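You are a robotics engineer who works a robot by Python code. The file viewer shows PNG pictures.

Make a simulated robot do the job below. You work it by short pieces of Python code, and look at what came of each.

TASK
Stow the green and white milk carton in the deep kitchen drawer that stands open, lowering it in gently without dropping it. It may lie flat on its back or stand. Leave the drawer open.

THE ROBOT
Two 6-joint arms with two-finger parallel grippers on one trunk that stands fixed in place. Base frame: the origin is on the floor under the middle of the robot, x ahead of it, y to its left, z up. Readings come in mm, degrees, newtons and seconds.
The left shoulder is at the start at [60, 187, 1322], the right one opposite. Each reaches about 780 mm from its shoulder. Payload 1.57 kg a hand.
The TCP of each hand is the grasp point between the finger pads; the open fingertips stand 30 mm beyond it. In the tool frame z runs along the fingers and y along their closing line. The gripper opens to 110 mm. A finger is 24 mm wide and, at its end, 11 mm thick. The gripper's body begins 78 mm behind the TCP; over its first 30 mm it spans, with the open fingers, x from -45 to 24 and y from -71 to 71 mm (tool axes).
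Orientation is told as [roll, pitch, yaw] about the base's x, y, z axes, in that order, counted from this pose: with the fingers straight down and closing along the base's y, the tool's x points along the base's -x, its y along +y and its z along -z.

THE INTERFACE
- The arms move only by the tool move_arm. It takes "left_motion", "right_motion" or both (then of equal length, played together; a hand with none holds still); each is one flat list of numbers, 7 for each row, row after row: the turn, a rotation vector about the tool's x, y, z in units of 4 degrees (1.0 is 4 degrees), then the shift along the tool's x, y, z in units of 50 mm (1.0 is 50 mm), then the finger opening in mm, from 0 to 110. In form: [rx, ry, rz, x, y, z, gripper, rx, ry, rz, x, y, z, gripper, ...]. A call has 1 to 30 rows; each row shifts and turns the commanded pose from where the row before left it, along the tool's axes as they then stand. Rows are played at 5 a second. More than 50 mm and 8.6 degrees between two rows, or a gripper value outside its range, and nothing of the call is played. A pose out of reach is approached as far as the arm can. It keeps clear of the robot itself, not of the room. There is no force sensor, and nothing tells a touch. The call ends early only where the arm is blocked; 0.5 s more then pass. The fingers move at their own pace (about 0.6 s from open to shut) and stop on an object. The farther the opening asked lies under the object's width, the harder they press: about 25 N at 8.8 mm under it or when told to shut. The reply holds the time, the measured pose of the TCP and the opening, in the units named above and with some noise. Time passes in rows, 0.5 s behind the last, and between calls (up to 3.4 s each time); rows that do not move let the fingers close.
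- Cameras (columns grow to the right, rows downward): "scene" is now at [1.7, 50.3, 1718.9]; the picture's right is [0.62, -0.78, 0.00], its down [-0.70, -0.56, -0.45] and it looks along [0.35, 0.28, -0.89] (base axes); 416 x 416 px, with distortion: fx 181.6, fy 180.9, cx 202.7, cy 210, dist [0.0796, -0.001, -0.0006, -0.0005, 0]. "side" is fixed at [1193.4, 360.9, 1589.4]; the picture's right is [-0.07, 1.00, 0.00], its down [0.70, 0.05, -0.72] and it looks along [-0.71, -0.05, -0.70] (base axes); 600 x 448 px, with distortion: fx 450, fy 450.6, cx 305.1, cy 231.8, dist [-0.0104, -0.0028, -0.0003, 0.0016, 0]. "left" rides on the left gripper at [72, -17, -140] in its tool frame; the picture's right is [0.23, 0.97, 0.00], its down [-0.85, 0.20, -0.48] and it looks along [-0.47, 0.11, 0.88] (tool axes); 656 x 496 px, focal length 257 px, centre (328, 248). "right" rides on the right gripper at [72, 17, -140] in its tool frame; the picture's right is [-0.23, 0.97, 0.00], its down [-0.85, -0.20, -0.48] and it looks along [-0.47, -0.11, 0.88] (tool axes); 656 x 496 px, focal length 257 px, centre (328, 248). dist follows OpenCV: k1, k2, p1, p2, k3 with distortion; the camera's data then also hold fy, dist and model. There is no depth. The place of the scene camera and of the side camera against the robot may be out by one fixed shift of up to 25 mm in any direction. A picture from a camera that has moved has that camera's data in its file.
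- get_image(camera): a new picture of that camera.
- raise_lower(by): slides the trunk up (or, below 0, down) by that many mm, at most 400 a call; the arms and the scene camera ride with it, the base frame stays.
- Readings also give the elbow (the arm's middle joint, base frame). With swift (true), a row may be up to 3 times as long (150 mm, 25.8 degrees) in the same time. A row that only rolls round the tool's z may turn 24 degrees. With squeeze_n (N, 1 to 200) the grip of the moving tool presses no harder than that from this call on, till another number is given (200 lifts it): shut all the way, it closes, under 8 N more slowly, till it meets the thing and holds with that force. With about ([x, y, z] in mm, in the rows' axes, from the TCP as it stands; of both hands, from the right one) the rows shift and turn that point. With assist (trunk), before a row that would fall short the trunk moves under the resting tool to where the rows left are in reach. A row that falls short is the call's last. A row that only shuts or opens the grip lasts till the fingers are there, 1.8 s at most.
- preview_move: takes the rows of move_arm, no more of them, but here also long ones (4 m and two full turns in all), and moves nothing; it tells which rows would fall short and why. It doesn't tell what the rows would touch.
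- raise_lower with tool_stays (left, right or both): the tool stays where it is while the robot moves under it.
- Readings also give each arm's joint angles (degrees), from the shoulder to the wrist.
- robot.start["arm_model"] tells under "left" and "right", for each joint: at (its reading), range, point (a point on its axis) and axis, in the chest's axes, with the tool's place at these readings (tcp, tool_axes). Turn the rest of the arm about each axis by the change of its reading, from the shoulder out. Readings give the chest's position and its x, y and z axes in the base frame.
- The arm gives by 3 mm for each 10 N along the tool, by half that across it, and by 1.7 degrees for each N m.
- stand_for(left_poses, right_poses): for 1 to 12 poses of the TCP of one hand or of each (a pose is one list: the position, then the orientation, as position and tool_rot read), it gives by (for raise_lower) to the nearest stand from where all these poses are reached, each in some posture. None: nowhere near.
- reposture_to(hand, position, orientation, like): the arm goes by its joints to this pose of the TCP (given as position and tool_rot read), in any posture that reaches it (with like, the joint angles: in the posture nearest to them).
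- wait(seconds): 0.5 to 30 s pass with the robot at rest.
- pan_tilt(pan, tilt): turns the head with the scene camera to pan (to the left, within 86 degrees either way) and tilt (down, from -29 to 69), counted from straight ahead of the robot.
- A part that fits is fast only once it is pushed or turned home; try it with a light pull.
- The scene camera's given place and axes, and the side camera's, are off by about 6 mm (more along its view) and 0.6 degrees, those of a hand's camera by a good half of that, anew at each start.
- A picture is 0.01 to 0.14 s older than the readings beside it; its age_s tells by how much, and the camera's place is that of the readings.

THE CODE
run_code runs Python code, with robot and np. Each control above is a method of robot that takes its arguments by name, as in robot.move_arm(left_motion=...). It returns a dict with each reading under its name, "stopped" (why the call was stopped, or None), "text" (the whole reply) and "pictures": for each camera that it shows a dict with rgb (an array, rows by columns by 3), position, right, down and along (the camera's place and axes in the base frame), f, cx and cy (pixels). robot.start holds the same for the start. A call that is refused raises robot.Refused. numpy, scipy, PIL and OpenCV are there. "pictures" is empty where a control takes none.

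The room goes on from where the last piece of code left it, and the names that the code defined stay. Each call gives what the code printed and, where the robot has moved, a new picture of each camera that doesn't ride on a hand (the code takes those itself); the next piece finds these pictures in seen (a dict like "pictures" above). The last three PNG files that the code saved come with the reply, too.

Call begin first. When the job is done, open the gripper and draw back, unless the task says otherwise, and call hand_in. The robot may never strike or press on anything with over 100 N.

Request:
begin()

```text
The code runs in /workdir/runs/start0.
t: 0.0
left_position: [348.6, 436.8, 1245.1]
left_tool_rot: [-0.2, 0.0, 0.0]
left_width: 110.2
left_joint angles: [40.7, 22.5, 0.0, 94.4, 0.0, 63.0, -40.7]
left_elbow: [168.0, 278.8, 1571.3]
right_position: [403.6, 54.8, 1232.9]
right_tool_rot: [-0.1, 0.1, 0.0]
right_width: 110.1
right_joint angles: [-35.0, 30.8, 0.0, 83.4, 0.0, 65.7, 35.0]
right_elbow: [201.7, -85.5, 1551.4]
trunk travel left (down, up): [-850.0, 140.0]
chest position: [0.9, 2.0, 1321.3]
chest axes: [[1.0, 0.0, -0.001], [0.0, 1.0, -0.0014], [0.001, 0.0014, 1.0]]
head pan, tilt: [38.7, 63.2]
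at 0 s; pictures: scene, side
```

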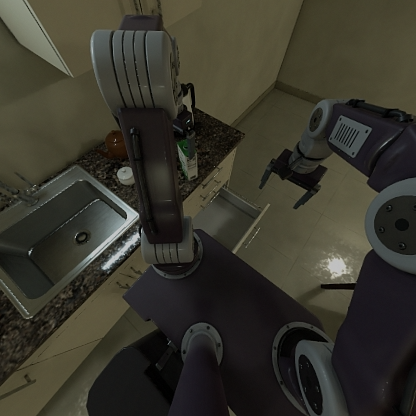

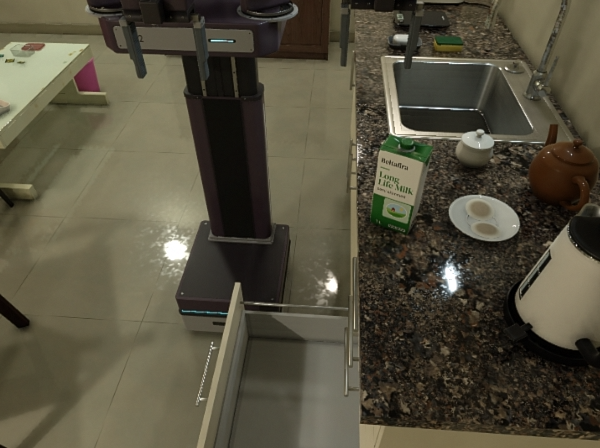

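```python
from PIL import Image
import json
print({k:v for k,v in robot.start.items() if k not in('pictures',)})
P={}
for c in ['scene','side','left','right']:
    r=robot.get_image(camera=c)
    p=r['pictures'][c]; P[c]=p
    print(c,{k:v for k,v in p.items() if k!='rgb'})
def save(p,name,s=2,crop=None):
    im=Image.fromarray(p['rgb'] if isinstance(p,dict) else p)
    if crop: im=im.crop(crop)
    im=im.resize((int(im.width*s),int(im.height*s)),Image.LANCZOS); im.save(name)
save(P['side'],'side.png',2);save(P['left'],'left.png',1.5);save(P['right'],'right.png',1.5)
```

```text
{'stopped': None, 'text': 't: 0.0\nleft_position: [348.6, 436.8, 1245.1]\nleft_tool_rot: [-0.2, 0.0, 0.0]\nleft_width: 110.2\nleft_joint angles: [40.7, 22.5, 0.0, 94.4, 0.0, 63.0, -40.7]\nleft_elbow: [168.0, 278.8, 1571.3]\nright_position: [403.6, 54.8, 1232.9]\nright_tool_rot: [-0.1, 0.1, 0.0]\nright_width: 110.1\nright_joint angles: [-35.0, 30.8, 0.0, 83.4, 0.0, 65.7, 35.0]\nright_elbow: [201.7, -85.5, 1551.4]\ntrunk travel left (down, up): [-850.0, 140.0]\nchest position: [0.9, 2.0, 1321.3]\nchest axes: [[1.0, 0.0, -0.001], [0.0, 1.0, -0.0014], [0.001, 0.0014, 1.0]]\nhead pan, tilt: [38.7, 63.2]', 't': 0.0, 'left_position': [348.6, 436.8, 1245.1], 'left_tool_rot': [-0.2, 0.0, 0.0], 'left_width': 110.2, 'left_joint angles': [40.7, 22.5, 0.0, 94.4, 0.0, 63.0, -40.7], 'left_elbow': [168.0, 278.8, 1571.3], 'right_position': [403.6, 54.8, 1232.9], 'right_tool_rot': [-0.1, 0.1, 0.0], 'right_width': 110.1, 'right_joint angles': [-35.0, 30.8, 0.0, 83.4, 0.0, 65.7, 35.0], 'right_elbow': [201.7, -85.5, 1551.4], 'trunk travel left (down, up)': [-850.0, 140.0], 'chest position': [0.9, 2.0, 1321.3], 'chest axes': [[1.0, 0.0, -0.001], [0.0, 1.0, -0.0014], [0.001, 0.0014, 1.0]], 'head pan, tilt': [38.7, 63.2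], 'arm_model': {'left': {'at': [40.66, 22.51, 0.0, 94.43, -0.02, 63.04, -40.66], 'range': [[-129.0, 129.0], [-18.0, 155.0], [0.0, 0.0], [2.0, 147.0], [-164.0, 164.0], [-55.0, 115.0], [-172.0, 172.0]], 'point': [[58.8, 185.7, -99.4], [58.7, 185.6, 0.6], [83.5, 206.8, 79.9], [164.8, 276.6, 252.0], [230.6, 333.2, 245.5], [346.3, 432.5, 168.3], [346.4, 432.7, 98.3]], 'axis': [[-0.001, -0.0014, 1.0], [-0.6516, 0.7586, 0.0004], [0.0, 0.0, 0.0], [-0.6516, 0.7586, 0.0004], [-0.6767, -0.5815, 0.4516], [-0.6515, 0.7586, 0.0007], [-0.0011, -0.0018, 1.0]], 'slides': [False, False, False, False, False, False, False], 'tcp': [346.6, 433.0, -74.7], 'tool_axes': [[-1.0, 0.0, -0.0011], [0.0, 1.0, 0.0018], [0.0011, 0.0018, -1.0]]}, 'right': {'at': [-35.02, 30.83, 0.0, 83.41, 0.01, 65.75, 35.02], 'range': [[-129.0, 129.0], [-18.0, 155.0], [0.0, 0.0], [2.0, 147.0], [-164.0, 164.0], [-55.0, 115.0], [-172.0, 172.0]], 'point': [[58.8, -189.0, -99.9], [58.7, -189.2, 0.1], [94.6, -164.1, 73.8], [201.8, -89.0, 228.6], [273.1, -39.0, 226.2], [400.8, 50.5, 156.3], [400.8, 50.6, 86.3]], 'axis': [[0.001, 0.0014, -1.0], [-0.5739, 0.8189, 0.0005], [0.0, 0.0, 0.0], [-0.5739, 0.8189, 0.0005], [0.7471, 0.5239, -0.4092], [-0.5739, 0.819, 0.0008], [0.001, 0.0016, -1.0]], 'slides': [False, False, False, False, False, False, False], 'tcp': [401.0, 50.9, -86.7], 'tool_axes': [[-1.0, -0.0001, -0.001], [-0.0001, 1.0, 0.0016], [0.001, 0.0016, -1.0]]}}}
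scene {'position': array([1.7000e+00, 5.0300e+01, 1.7189e+03]), 'right': array([ 6.247e-01, -7.808e-01,  4.000e-04]), 'down': array([-0.6975, -0.5583, -0.4493]), 'along': array([ 0.3511,  0.2804, -0.8934]), 'f': 181.6, 'cx': 202.7, 'cy': 210.0, 'fy': 180.9, 'dist': array([ 0.0796, -0.001 , -0.0006, -0.0005,  0.    ]), 'model': 'radial', 'age_s': 0.104}
side {'position': array([1193.4,  360.9, 1589.4]), 'right': array([-0.0727,  0.9974,  0.    ]), 'down': array([ 0.697 ,  0.0508, -0.7153]), 'along': array([-0.7134, -0.052 , -0.6988]), 'f': 450.0, 'cx': 305.1, 'cy': 231.8, 'fy': 450.6, 'dist': array([-0.0104, -0.0028, -0.0003,  0.0016,  0.    ]), 'model': 'radial', 'age_s': 0.083}
left {'position': array([ 277.6,  420.4, 1384.9]), 'right': array([-0.2272,  0.9739, -0.0019]), 'down': array([0.8554, 0.2004, 0.4777]), 'along': array([ 0.4657,  0.1069, -0.8785]), 'f': 257.0, 'cx': 328.0, 'cy': 248.0, 'age_s': 0.09}
right {'position': array([ 332.7,   70.8, 1373.8]), 'right': array([ 0.2262,  0.9741, -0.0023]), 'down': array([ 0.8552, -0.1975,  0.4791]), 'along': array([ 0.4662, -0.1104, -0.8777]), 'f': 257.0, 'cx': 328.0, 'cy': 248.0, 'age_s': 0.098}
at 0 s; pictures: side.png, left.png, right.png
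```

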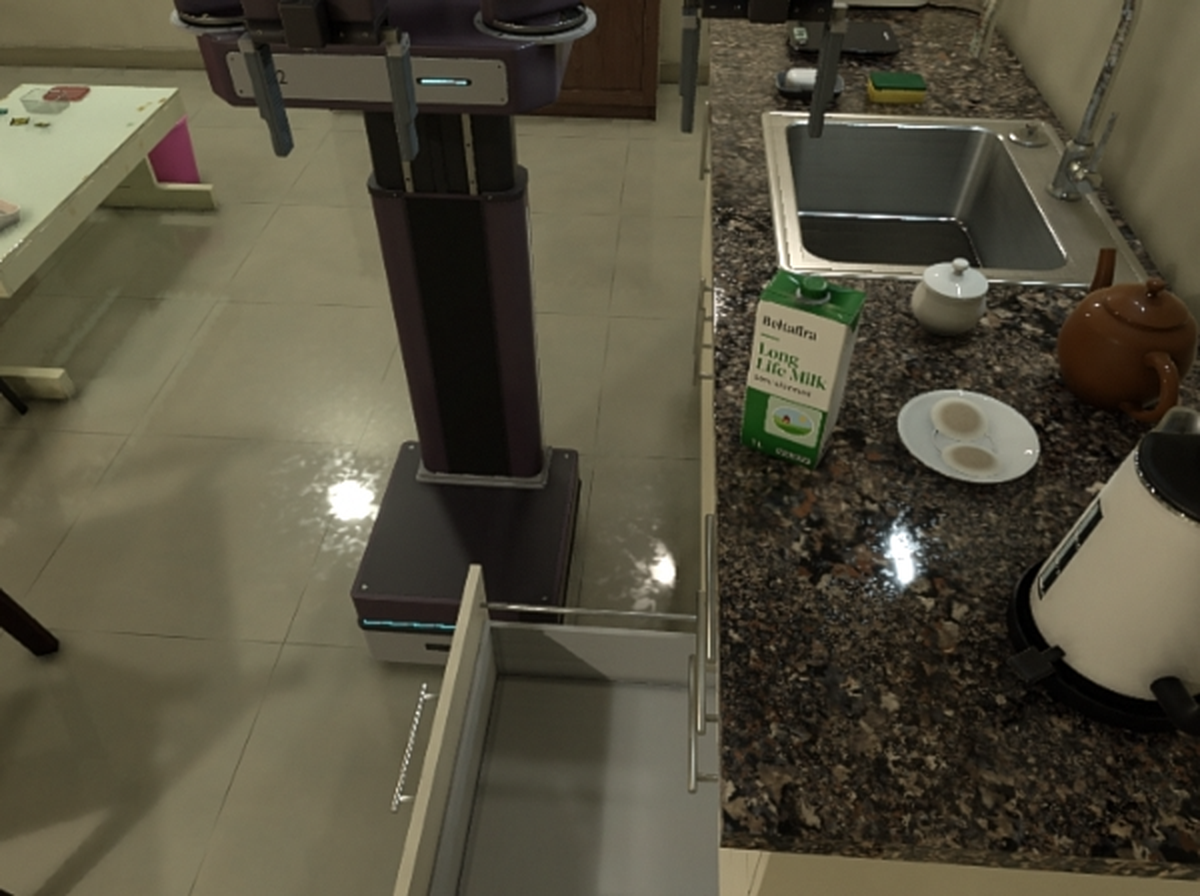

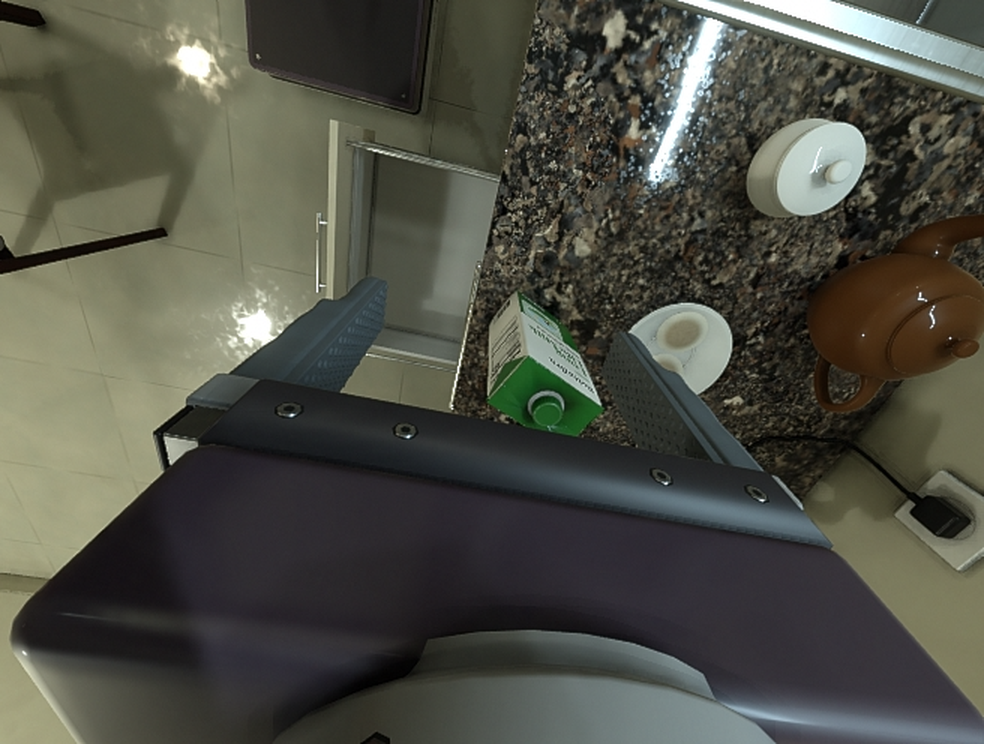

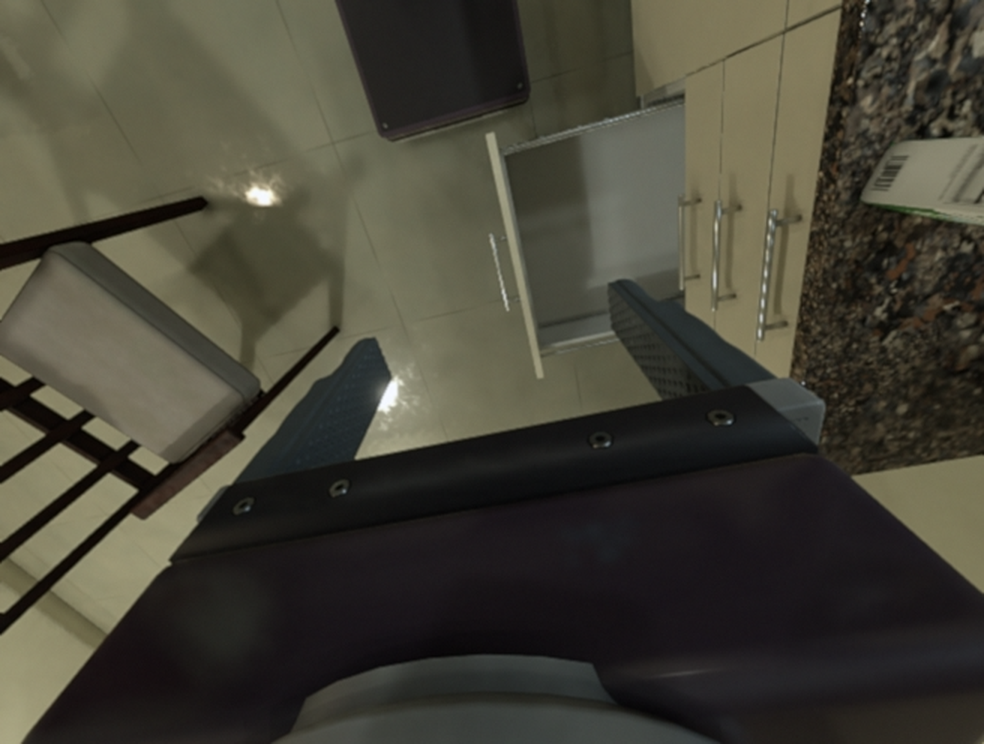

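```python
import cv2
from scipy.spatial.transform import Rotation as Rot
from PIL import ImageDraw
def KD(p):
    K=np.array([[p['f'],0,p['cx']],[0,p.get('fy',p['f']),p['cy']],[0,0,1.]])
    return K,np.array(p.get('dist',np.zeros(5)),float)
def RC(p): return np.array([p['right'],p['down'],p['along']],float)
def ray(p,u,v):
    K,D=KD(p); n=cv2.undistortPoints(np.array([[[u,v]]],float),K,D)[0,0]
    d=RC(p).T@np.array([n[0],n[1],1]); return np.array(p['position'],float),d/np.linalg.norm(d)
def atz(p,u,v,z,ax=2):
    o,d=ray(p,u,v); return o+d*(z-o[ax])/d[ax]
def proj(p,X):
    K,D=KD(p); X=np.atleast_2d(np.array(X,float)); Xc=(X-p['position'])@RC(p).T
    return cv2.projectPoints(Xc,np.zeros(3),np.zeros(3),K,D)[0][:,0]
def tri(obs):
    A=np.zeros((3,3));b=np.zeros(3)
    for p,u,v in obs:
        o,d=ray(p,u,v);M=np.eye(3)-np.outer(d,d);A+=M;b+=M@o
    X=np.linalg.solve(A,b)
    return X.round(1),[np.round(proj(p,X)[0]-[u,v],1).tolist() for p,u,v in obs]
def zoom(p,name,box,s=5,step=10,gain=1.0,pts=None):
    a=np.clip(((p['rgb']/255.)**(1/gain))*255,0,255).astype('uint8')
    im=Image.fromarray(a).crop(box); im=im.resize((im.width*s,im.height*s),Image.BICUBIC)
    d=ImageDraw.Draw(im)
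    for u in range((box[0]//step+1)*step,box[2],step):
        x=(u-box[0]+.5)*s; d.line([x,0,x,8],fill='yellow'); d.text((x-8,10),str(u),fill='yellow')
    for v in range((box[1]//step+1)*step,box[3],step):
        y=(v-box[1]+.5)*s; d.line([0,y,8,y],fill='yellow'); d.text((10,y-5),str(v),fill='yellow')
    if pts is not None:
        for u,v in pts:
            x=(u-box[0]+.5)*s;y=(v-box[1]+.5)*s; d.ellipse([x-3,y-3,x+3,y+3],outline='red')
    im.save(name)
P0=dict(P)
zoom(P['side'],'a.png',(350,120,460,245),8,gain=1.3)
zoom(P['left'],'b.png',(305,180,420,305),8,gain=1.3)
zoom(P['scene'],'c.png',(150,110,290,270),6,gain=1.5)
print('drawer front top corner', tri([(P['side'],238,283),(P['left'],222,81),(P['right'],327,89)]))
print('far corner', tri([(P['scene'],269,205),(P['right'],360,251)]))
print('cap',tri([(P['side'],407,142),(P['left'],365,274)]))
```

```text
drawer front top corner (array([280.7,  78.4, 443.8]), [[1.1, 0.7], [-1.8, -0.3], [0.3, -0.6]])
far corner (array([910.5,  75.7, 374.9]), [[-0.6, -0.3], [-1.1, 0.3]])
cap (array([ 447.3,  504.6, 1112.7]), [[1.8, -0.4], [-2.5, -0.9]])
at 0 s; pictures: a.png, b.png, c.png
```

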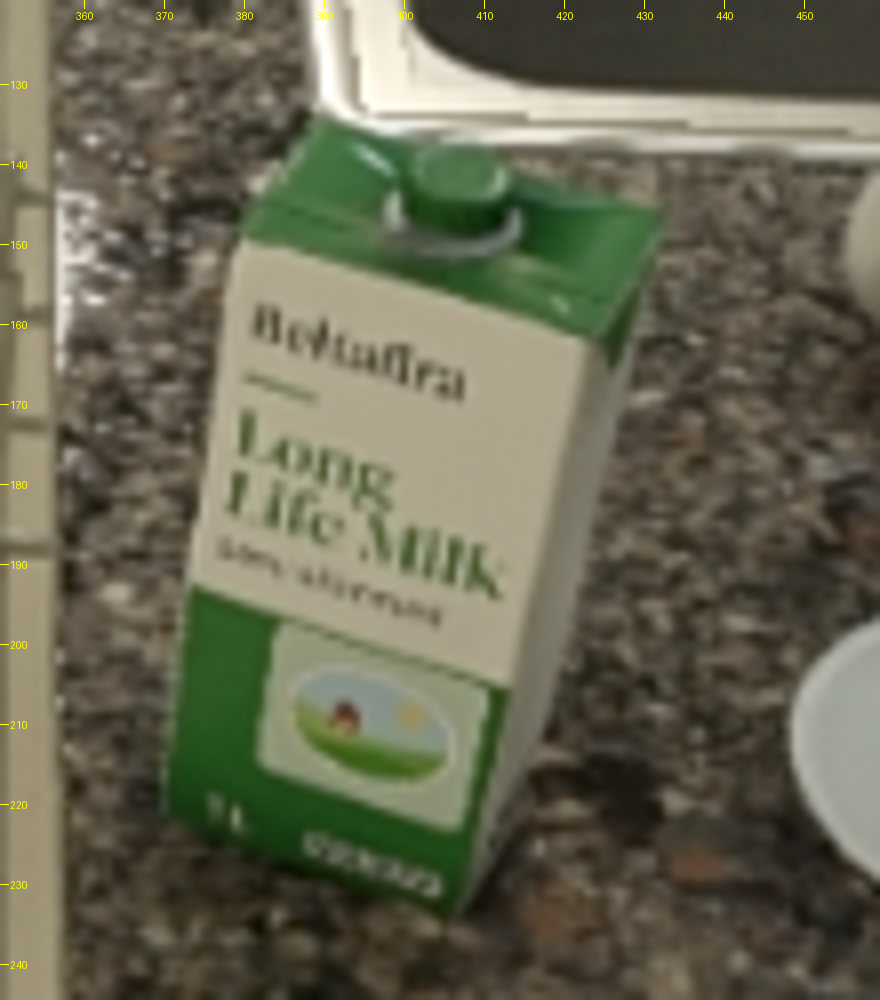

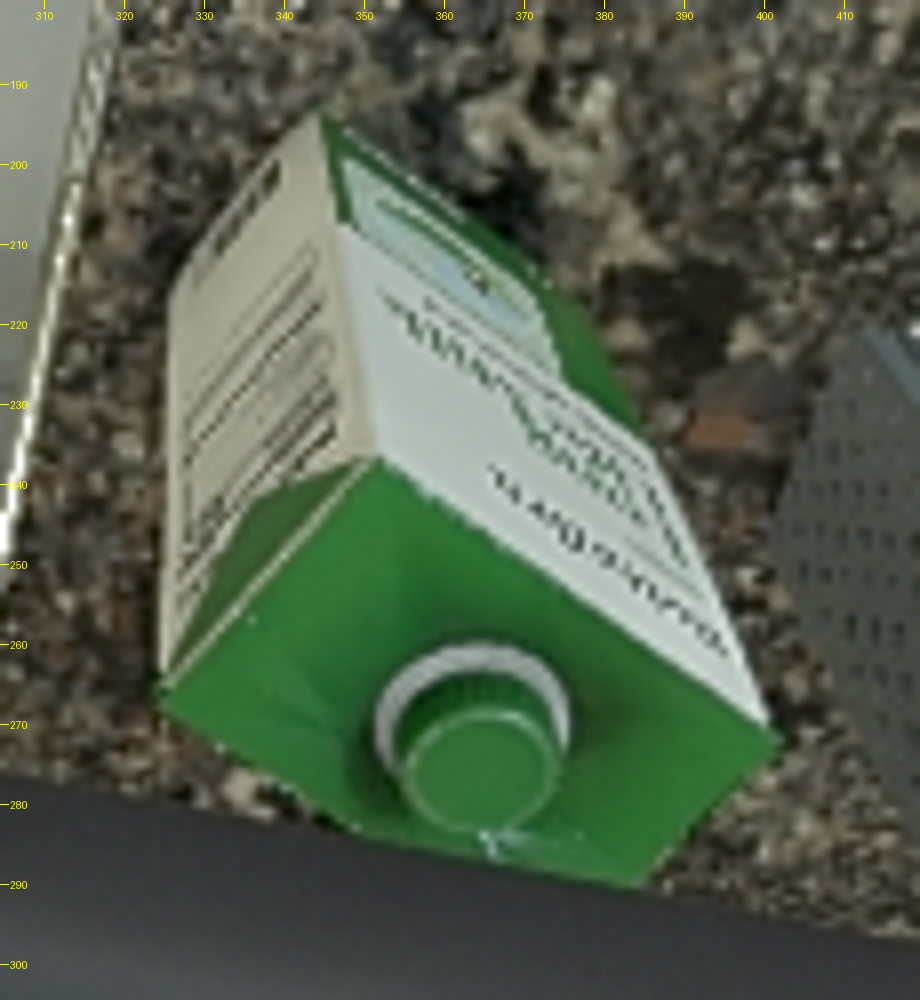

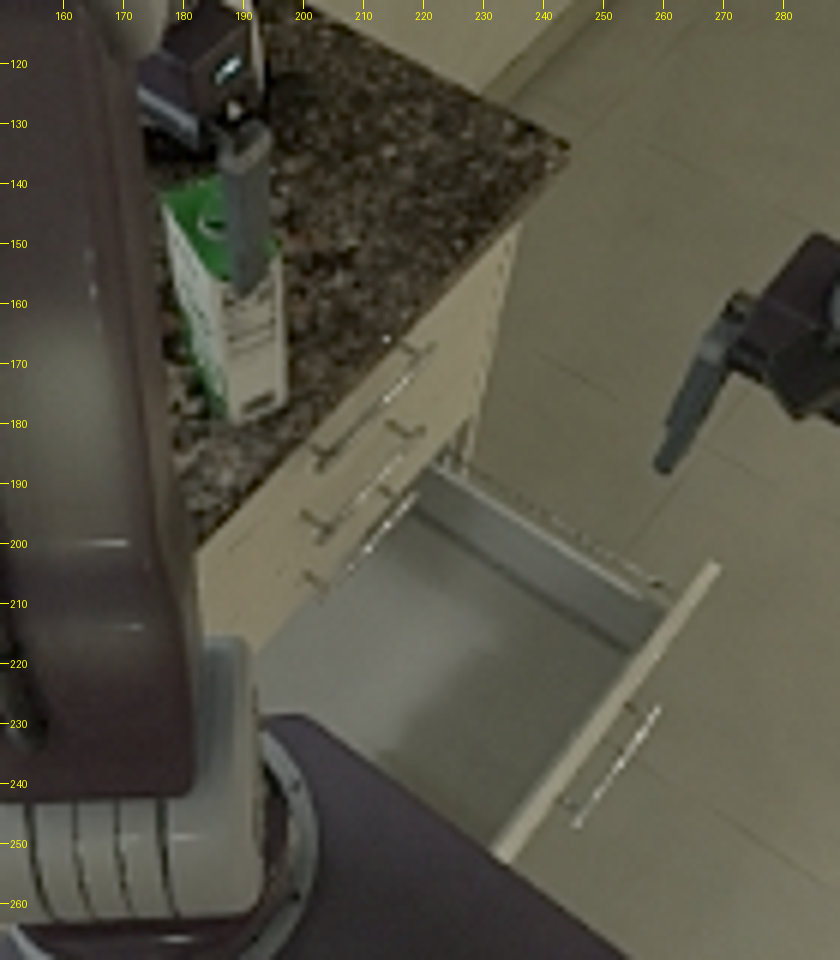

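```python
S,L,R_,C=P0['side'],P0['left'],P0['right'],P0['scene']
print('A',tri([(S,390,134.3),(L,351.5,236.5)]))
print('B',tri([(S,432,146),(L,402,272)]))
print('D',tri([(S,380,145.7),(L,324,266)]))
print('Dbot',tri([(S,370,221),(L,325.5,217)]))
print('Dbot',tri([(L,325.5,217),(C,197,177.5)]))
print('Abot',tri([(L,344.5,193.5),(C,187.5,180.5)]))
zoom(R_,'a.png',(310,40,656,280),4,gain=1.3,step=20)
zoom(L,'b.png',(190,60,360,290),5,gain=1.3)
zoom(S,'c.png',(180,250,400,448),5,gain=1.3)
```

```text
A (array([ 405.3,  476.2, 1101.6]), [[1.6, -0.2], [-2.4, -0.7]])
B (array([ 439.9,  554.6, 1101.7]), [[1.7, -0.6], [-2.4, -0.9]])
D (array([ 452.7,  453.1, 1104.8]), [[1.2, -0.1], [-1.7, -0.5]])
Dbot (array([460.5, 453.8, 915. ]), [[1.5, -0.0], [-1.6, -0.4]])
Dbot (array([465.7, 459.3, 896.7]), [[0.6, -0.9], [0.3, -0.2]])
Abot (array([409.4, 482.1, 907.2]), [[-0.1, 0.2], [-0.0, 0.0]])
at 0 s; pictures: a.png, b.png, c.png
```

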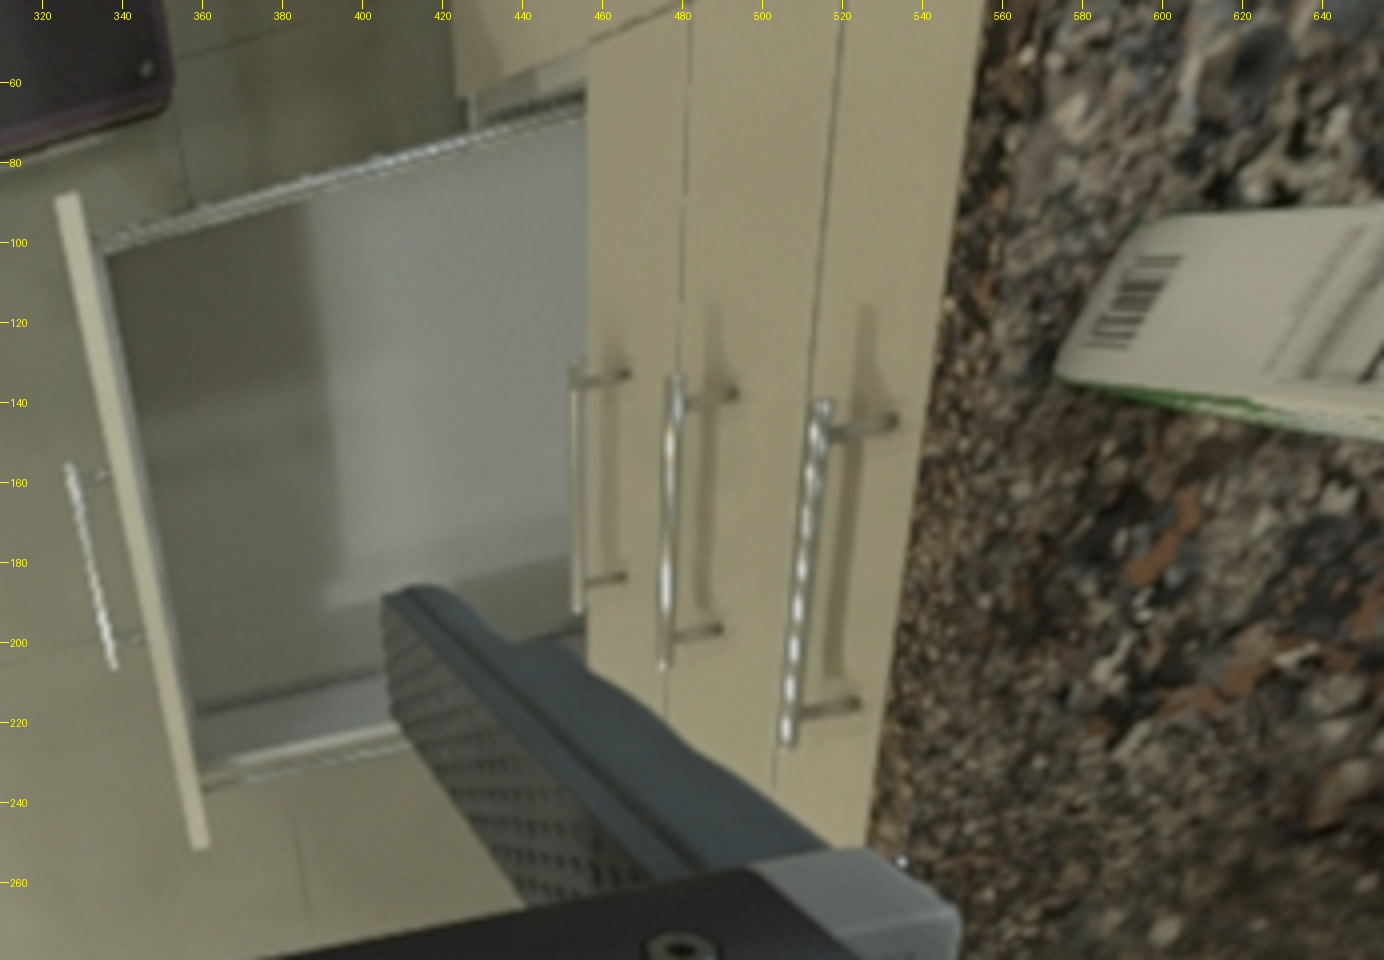

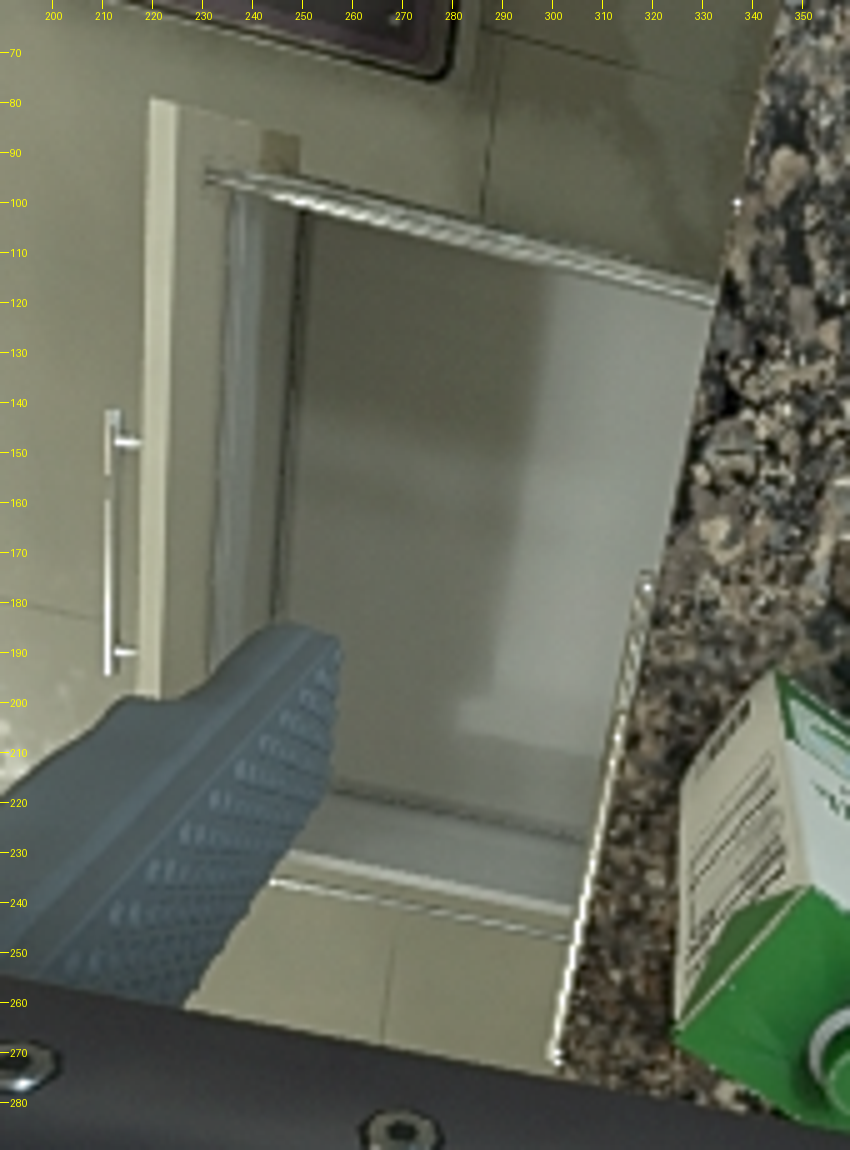

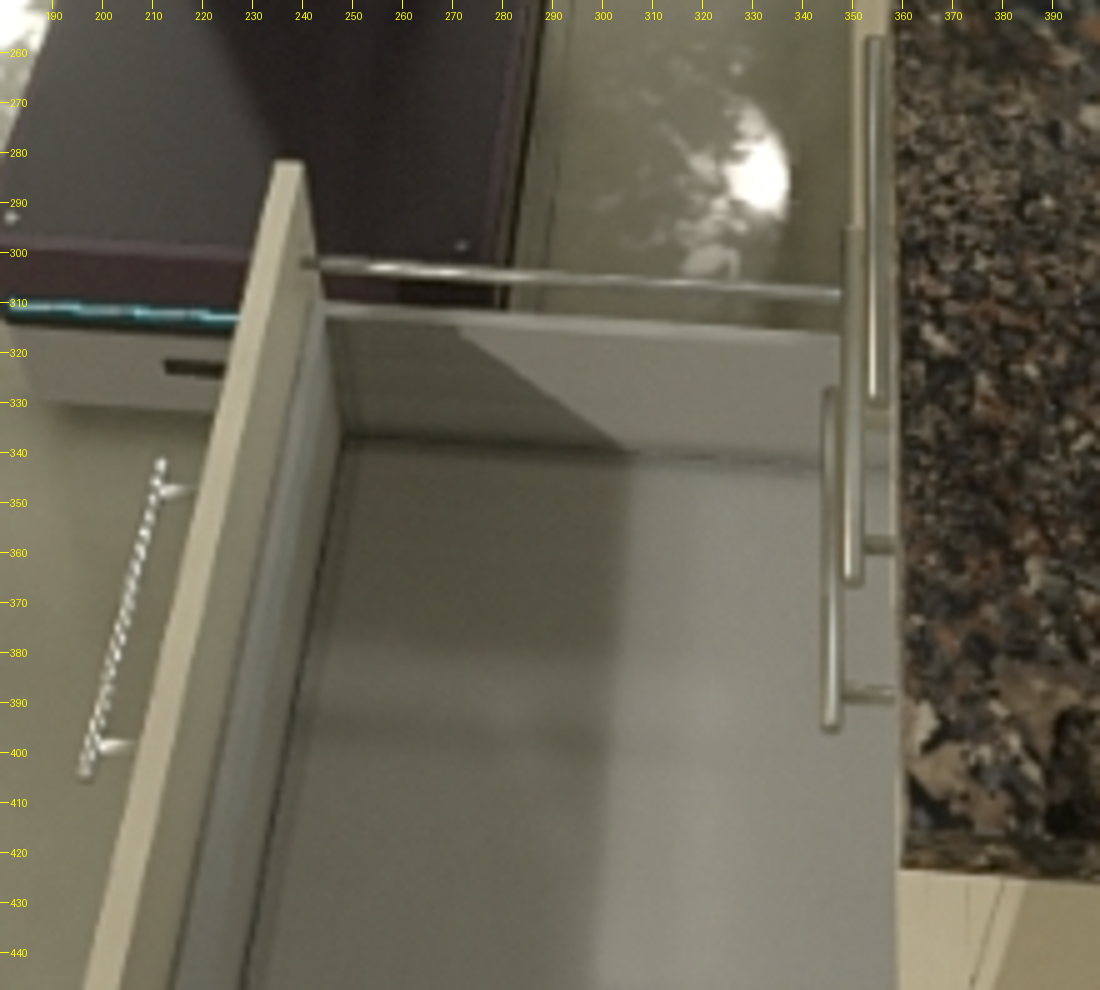

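```python
print('front top near',tri([(S,237.5,281.5),(L,222,80),(R_,326,88.5)]))
print('front top far',tri([(C,268.5,203.5),(R_,359,251.5)]), atz(R_,359,251.5,440))
print('floor corner near',tri([(S,248.5,337.5),(L,250,102)]))
print('rail near',tri([(S,240,302),(L,231,95)]))
print('top handle near',tri([(S,354.5,257),(R_,515,139),(L,318.5,174)]))
print('top handle far',tri([(S,354.5,331),(R_,506,226),(L,301,272)]))
print('2 handle far',tri([(S,350,366),(R_,475.5,206)]))
print('3 handle far',tri([(S,345.7,395),(R_,453.5,192)]))
print('3 handle near',tri([(S,345.7,327),(R_,453,131)]))
print('3 handle post',tri([(S,358,389),(R_,466,183.5)]))
print('drawer handle',tri([(S,211.7,341.5),(R_,326.5,155.5),(L,212,141.5)]))
print('chair legs',atz(R_,137,135,0),atz(R_,225,219,0),atz(S,27,323,0))
print('chair seat',atz(R_,45,163,460),atz(R_,172,258,460))
print('counter corner',tri([(S,360,415),(C,244,134)]))
for z in (150,170,190):
    print(z,atz(S,248.5,337.5,z),atz(L,250,102,z),atz(L,256,217,z),atz(R_,359,217,z))
print(robot.stand_for(left_poses=[[440,505,1070,0,0,60],[440,505,1150,0,0,60]]))
print(robot.stand_for(left_poses=[[520,250,330,0,0,90],[520,250,430,0,0,90]]))
```

```text
front top near (array([278.1,  77. , 446.5]), [[1.2, 1.0], [-2.5, -0.5], [0.7, -1.1]])
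front top far (array([855.8,  77.1, 470.6]), [[0.2, 0.1], [0.4, -0.2]]) [873.97068308  75.52417514 440.        ]
floor corner near (array([327.3, 101.3, 197.7]), [[1.7, 0.5], [-1.7, -0.6]])
rail near (array([313.2,  87.2, 386. ]), [[1.8, 0.6], [-2.0, -0.7]])
top handle near (array([446. , 429.8, 786.4]), [[1.4, -1.7], [-3.9, -15.2], [-2.4, 14.6]])
top handle far (array([673. , 430.2, 804.7]), [[3.2, 0.2], [0.0, 0.1], [-2.3, -0.7]])
2 handle far (array([671.7, 426. , 663.3]), [[0.7, -0.3], [-0.6, 0.3]])
3 handle far (array([671.8, 424.5, 520.2]), [[0.3, -0.1], [-0.2, 0.1]])
3 handle near (array([477.1, 421.5, 525.8]), [[-0.1, 0.0], [0.1, -0.1]])
3 handle post (array([652.3, 459.2, 522. ]), [[2.0, -0.9], [-1.7, 0.8]])
drawer handle (array([475.7,  30.3, 397.8]), [[1.9, 1.0], [0.2, -0.9], [-2.5, 0.0]])
chair legs [ 234.17447694 -874.23707701    0.        ] [ 744.5312156  -635.42213933    0.        ] [ 2.03807943e+02 -8.86855488e+02  2.27373675e-13]
chair seat [ 274.5878219  -917.35195397  460.        ] [ 718.57789878 -684.99884919  460.        ]
counter corner (array([891. , 428.3, 910.5]), [[3.6, -0.9], [0.8, 0.4]])
150 [295.86238761  85.59169238 150.        ] [329.93630877  95.34177458 150.        ] [840.11012246 169.46220052 150.        ] [843.17273746 111.23910695 150.        ]
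170 [308.33338403  89.41701276 170.        ] [329.08868858 100.60630168 170.        ] [830.99990913 173.52629962 170.        ] [834.83031652 110.57822924 170.        ]
190 [320.80438045  93.24233313 190.        ] [328.24106839 105.87082877 190.        ] [821.88969579 177.59039873 190.        ] [826.48789558 109.91735153 190.        ]
{'stopped': None, 'text': 'by: 0.0', 'by': 0.0, 'pictures': {}}
{'stopped': None, 'text': 'by: -700.0', 'by': -700.0, 'pictures': {}}
at 0 s; pictures: scene, side
```

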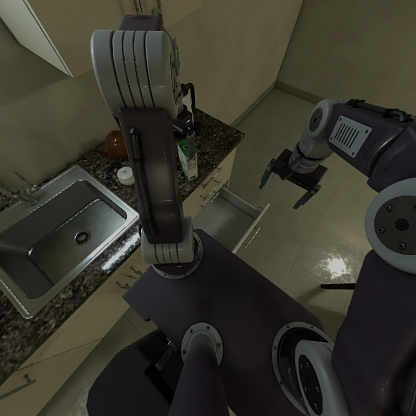

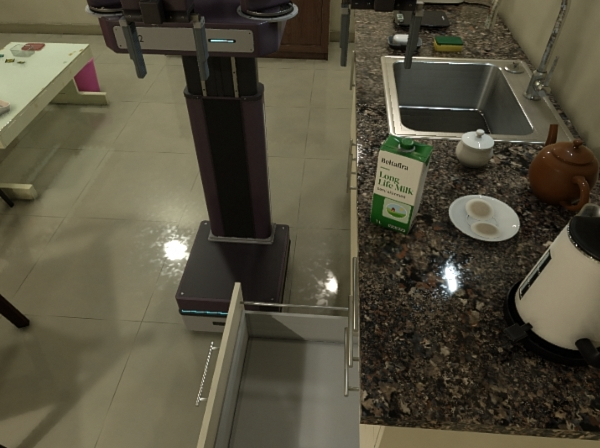

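```python
R0=np.diag([-1.,1,-1])
def RM(rpy): return Rot.from_euler('xyz',rpy,degrees=True).as_matrix()@R0
def RPY(R): return Rot.from_matrix(R@R0).as_euler('xyz',degrees=True)
last=dict(robot.start)
grip={'left':110.,'right':110.}
def show(r):
    global last
    last=r
    print('t',r['t'],'stopped',r['stopped'])
    for h in('left','right'):
        print(' ',h,r[h+'_position'],r[h+'_tool_rot'],r[h+'_width'],'J',r[h+'_joint angles'],'elbow',r[h+'_elbow'])
    print('  chest',r['chest position'])
def rows(p0,Ra,p1,Rb,g,step=25,astep=6,ease=True):
    p0=np.array(p0,float);p1=np.array(p1,float)
    rv=Rot.from_matrix(Ra.T@Rb).as_rotvec()
    n=max(1,int(np.ceil(max(np.linalg.norm(p1-p0)/step,np.degrees(np.linalg.norm(rv))/astep))))
    w=np.ones(n)
    if ease and n>=2: w=np.r_[1/3,2/3,np.ones(max(n-2,0)),2/3,1/3]
    w=w/w.sum()
    out=[];R=Ra.copy()
    for k in w:
        d=R.T@((p1-p0)*k)
        out+=list(np.degrees(rv*k)/4)+list(d/50)+[g]
        R=R@Rot.from_rotvec(rv*k).as_matrix()
    return [float(x) for x in out]
def go(h,pos,rpy=None,g=None,step=25,astep=6,preview=False,**kw):
    p0=last[h+'_position'];Ra=RM(last[h+'_tool_rot'])
    Rb=Ra if rpy is None else RM(rpy)
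    if g is not None and not preview: grip[h]=g
    m=rows(p0,Ra,pos,Rb,grip[h],step,astep)
    if preview:
        print(robot.preview_move(**{h+'_motion':m})['text']);return
    for i in range(0,len(m),210):
        r=robot.move_arm(**{h+'_motion':m[i:i+210]},**kw)
        if r['stopped']: print(r['text']);break
    show(r);return r
def pic(c): return robot.get_image(camera=c)['pictures'][c]
go('left',[446,504,1230],[0,0,66],preview=True)
r=go('left',[446,504,1230],[0,0,66])
print(r['text'])
L1=pic('left');save(L1,'a.png',1.5)
```

```text
every row is in reach
t 3.9 stopped None
  left [444.7, 501.7, 1231.9] [0.2, -0.1, 65.8] 110.2 J [39.1, 50.2, 0.0, 47.9, -0.1, 81.7, 26.7] elbow [246.5, 339.3, 1480.6]
  right [403.4, 54.8, 1233.2] [-0.1, 0.1, 0.0] 110.1 J [-35.1, 30.7, 0.0, 83.5, 0.0, 65.8, 35.1] elbow [202.9, -86.3, 1552.5]
  chest [1.7, 2.3, 1321.3]
t: 3.9
left_position: [444.7, 501.7, 1231.9]
left_tool_rot: [0.2, -0.1, 65.8]
left_width: 110.2
left_joint angles: [39.1, 50.2, 0.0, 47.9, -0.1, 81.7, 26.7]
left_elbow: [246.5, 339.3, 1480.6]
right_position: [403.4, 54.8, 1233.2]
right_tool_rot: [-0.1, 0.1, 0.0]
right_width: 110.1
right_joint angles: [-35.1, 30.7, 0.0, 83.5, 0.0, 65.8, 35.1]
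right_elbow: [202.9, -86.3, 1552.5]
left joints allow a turn about the tool's z of: [200.0, -140.0]
trunk travel left (down, up): [-850.0, 140.0]
chest position: [1.7, 2.3, 1321.3]
chest axes: [[1.0, 0.0, -0.0014], [0.0, 1.0, -0.0016], [0.0014, 0.0016, 1.0]]
head pan, tilt: [38.7, 63.2]
at 4 s; pictures: scene, side, a.png
```

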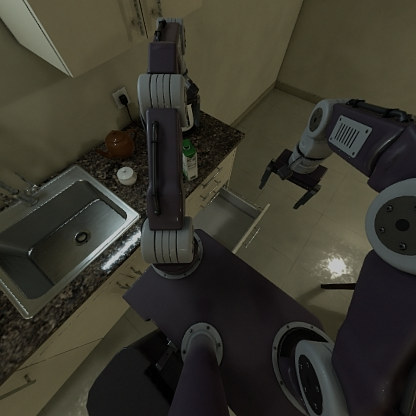

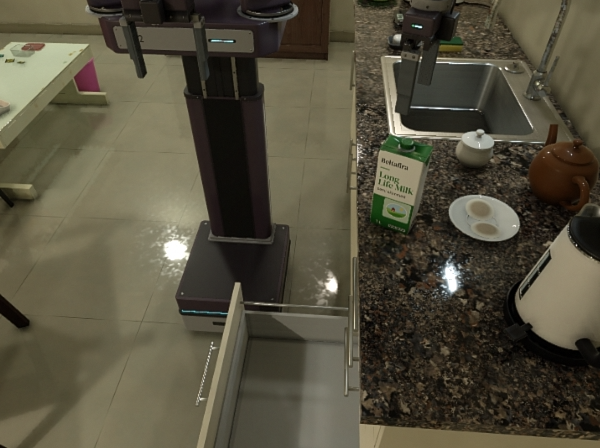

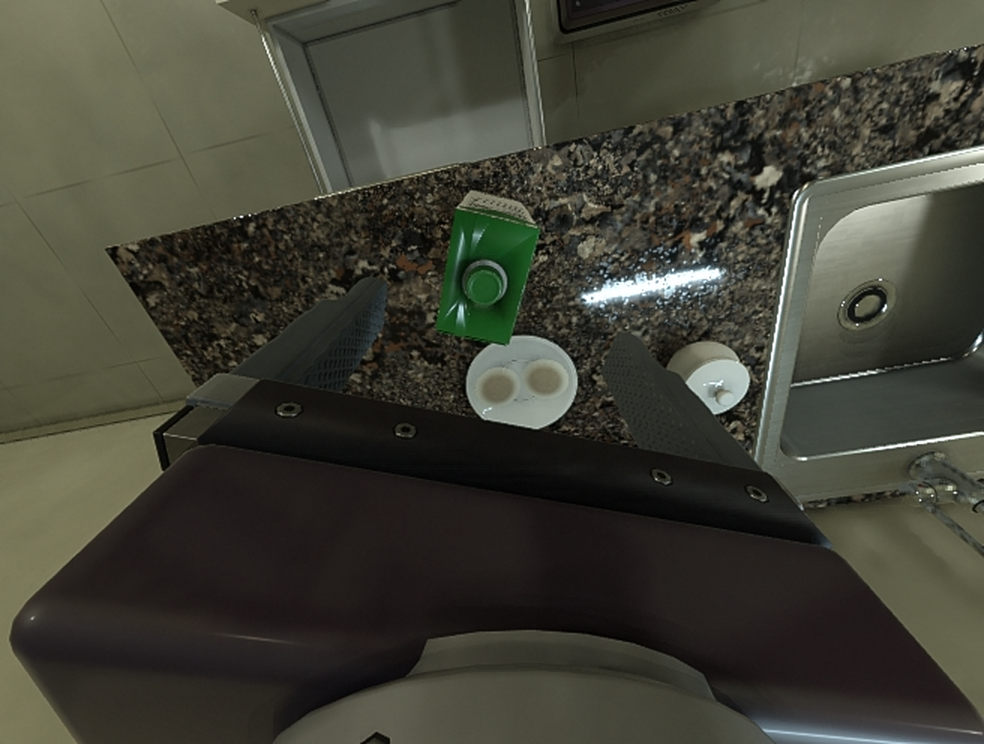

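```python
zoom(L1,'a.png',(275,115,375,240),8,gain=1.3)
zoom(L1,'b.png',(130,0,390,140),5,gain=1.6)
go('right',[400,-150,1300],[0,0,0],preview=True)
r=go('right',[400,-150,1300],[0,0,0])
R1=pic('right');save(R1,'c.png',1.5)
```

```text
every row is in reach
t 6.6 stopped None
  left [444.4, 502.0, 1231.5] [0.2, -0.1, 65.8] 110.2 J [39.2, 50.5, 0.0, 47.5, -0.1, 81.9, 26.6] elbow [246.7, 337.8, 1475.6]
  right [400.2, -150.6, 1300.4] [-0.1, 0.1, 0.0] 110.1 J [-5.9, 11.8, 0.0, 97.2, 0.0, 71.1, 5.9] elbow [151.3, -178.3, 1596.1]
  chest [1.5, 1.3, 1322.3]
at 7 s; pictures: scene, side, a.png, b.png, c.png
```

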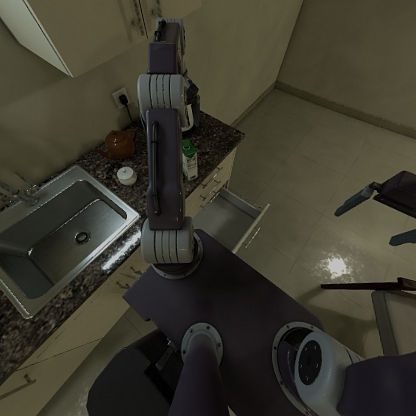

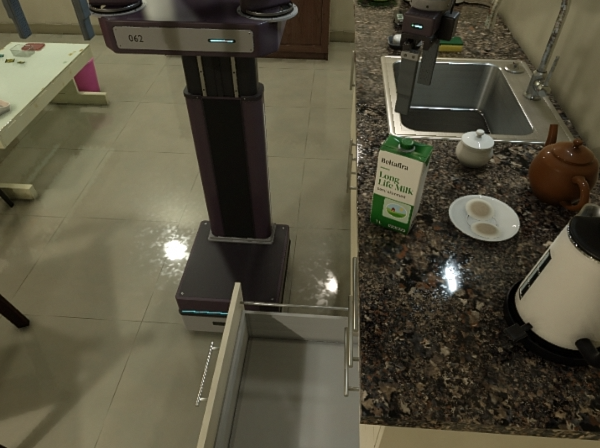

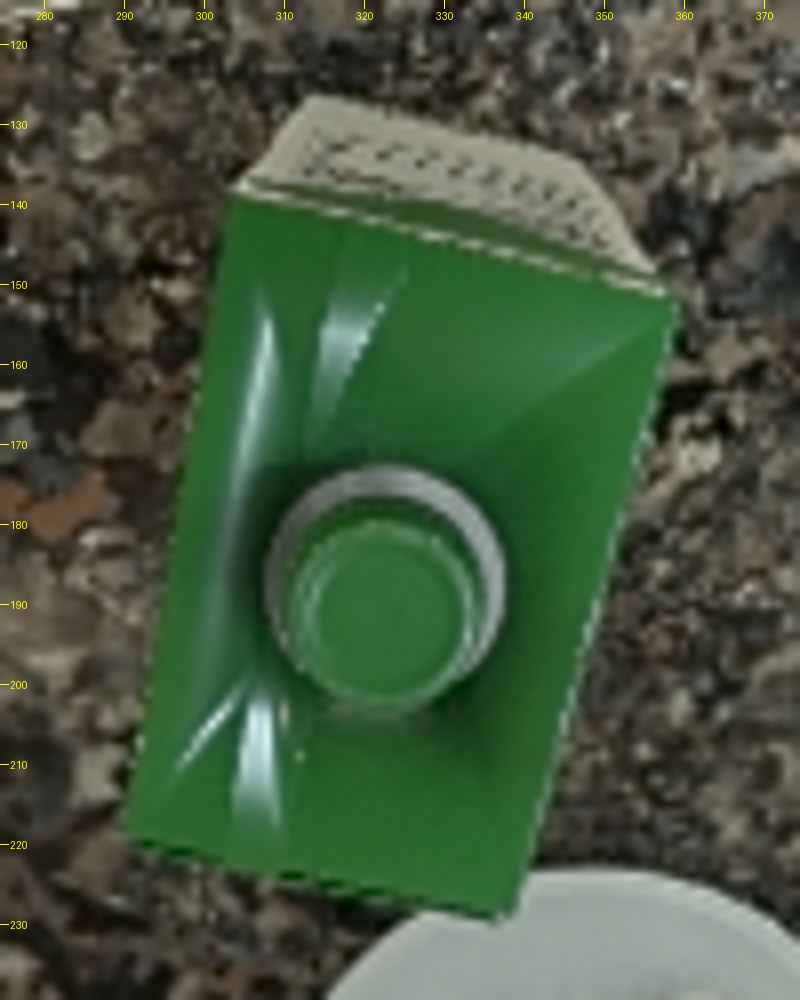

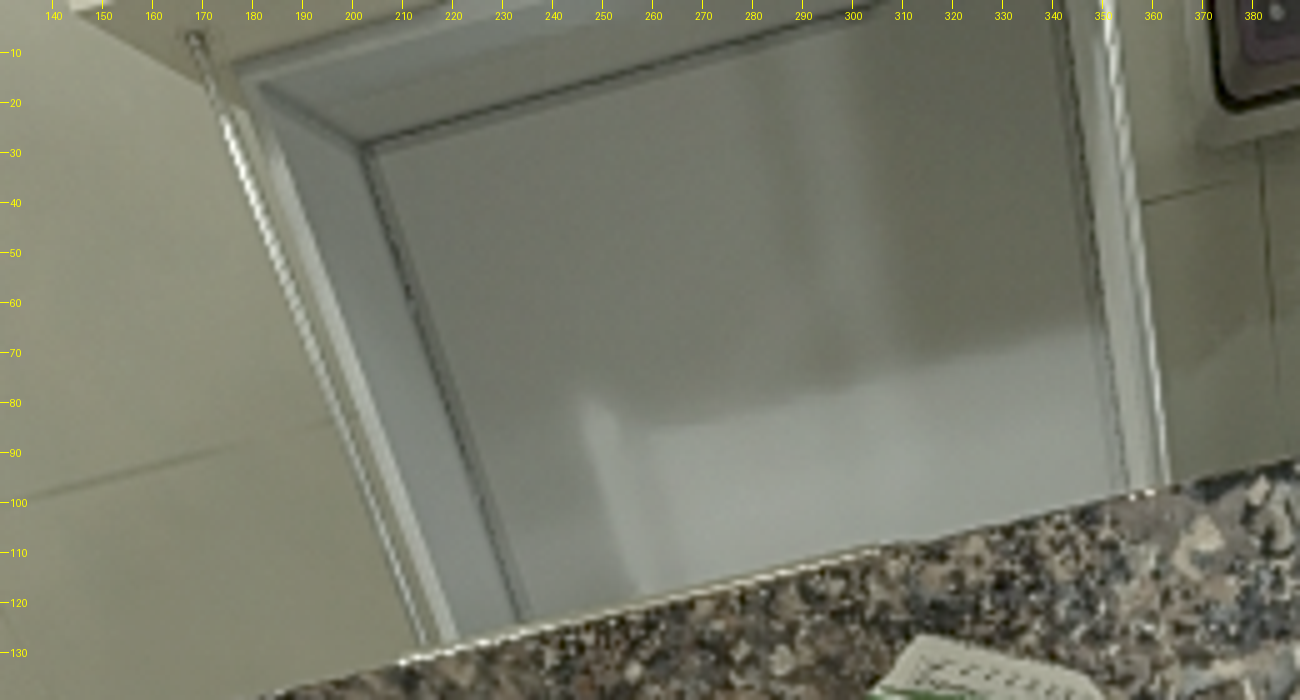

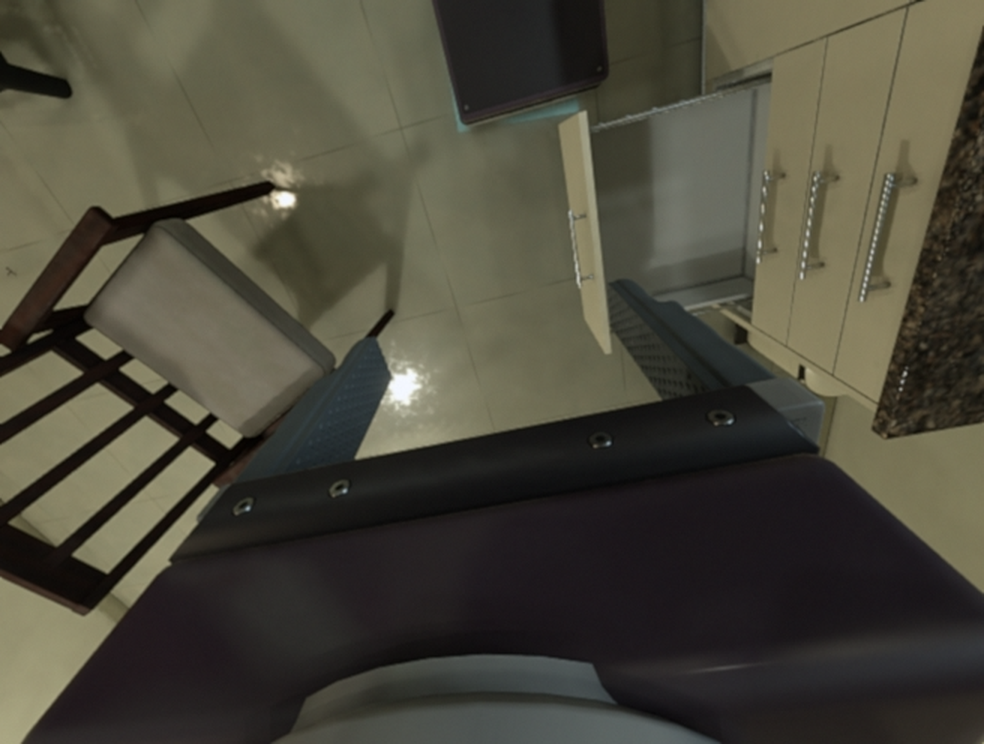

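```python
A=tri([(L1,359.3,151.7),(L,351.5,236.5)]);print('A',A)
B=tri([(L1,338.5,230),(L,402,272)]);print('B',B)
D=tri([(L1,303.3,138),(L,324,266)]);print('D',D)
print('cap',tri([(L1,322.5,191.5),(L,364.5,276)]))
print('Dbot',tri([(L1,312.5,126),(L,325.5,217)]))
print('Abot',tri([(L1,347.5,134.5),(L,344.5,193.5)]))
for z in(1095,1102):
    c=np.array([atz(L1,*uv,z) for uv in[(359.3,151.7),(338.5,230),(290,219.5),(303.3,138)]])
    print(c.round(1),c.mean(0), np.degrees(np.arctan2(*( (c[1]-c[0]+c[2]-c[3])[[1,0]]))),np.linalg.norm(c[1]-c[0]),np.linalg.norm(c[3]-c[0]))
print('far floor corner',tri([(L1,202.5,29.5),(R_,357,217.5)]))
```

```text
A (array([ 407.4,  477.2, 1097.7]), [[0.7, 2.9], [-2.2, -0.4]])
B (array([ 443.3,  558.6, 1096.2]), [[0.4, 1.8], [-1.5, -0.5]])
D (array([ 460.2,  454.1, 1093.6]), [[0.9, 2.9], [-2.1, -0.3]])
cap (array([ 451.1,  505.8, 1112.1]), [[0.7, 2.6], [-2.0, -0.5]])
Dbot (array([459.8, 453.8, 918. ]), [[0.6, 2.1], [-1.6, -0.2]])
Abot (array([406.8, 477.5, 916.5]), [[0.6, 2.3], [-1.9, -0.3]])
[[ 407.4  474.8 1095. ]
 [ 443.4  556.8 1095. ]
 [ 496.1  532.8 1095. ]
 [ 460.2  451.2 1095. ]] [ 451.78875335  503.91460099 1095.        ] 66.29654652124434 89.62301469530807 57.85606946299272
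[[ 408.   473.6 1102. ]
 [ 443.1  553.6 1102. ]
 [ 494.5  530.2 1102. ]
 [ 459.5  450.7 1102. ]] [ 451.27258238  502.03575034 1102.        ] 66.29654652124428 87.35407761441407 56.391358843676436
far floor corner (array([827.5, 100.6, 182.5]), [[-0.7, -0.1], [0.0, -0.5]])
at 7 s; pictures: none, as the robot has not moved
```

```python
r=go('left',[451.5,504.5,1145],[0,0,66.3],step=20)
L2=pic('left');save(L2,'a.png',1.5)
zoom(L2,'b.png',(260,120,400,300),5,gain=1.3,pts=proj(L2,[[407.4,476,1097],[443.3,557.5,1097],[496,533,1097],[460.2,452.5,1097]]))
```

```text
t 8.6 stopped None
  left [451.4, 504.9, 1144.1] [0.2, 0.0, 66.3] 110.2 J [39.0, 56.6, 0.0, 55.3, -0.1, 68.2, 27.3] elbow [261.0, 346.4, 1451.5]
  right [400.0, -150.7, 1299.9] [-0.1, 0.1, 0.0] 110.1 J [-6.0, 11.8, 0.0, 97.4, -0.1, 70.9, 6.0] elbow [150.0, -179.4, 1595.3]
  chest [1.7, 1.3, 1322.3]
at 9 s; pictures: scene, side, a.png, b.png
```

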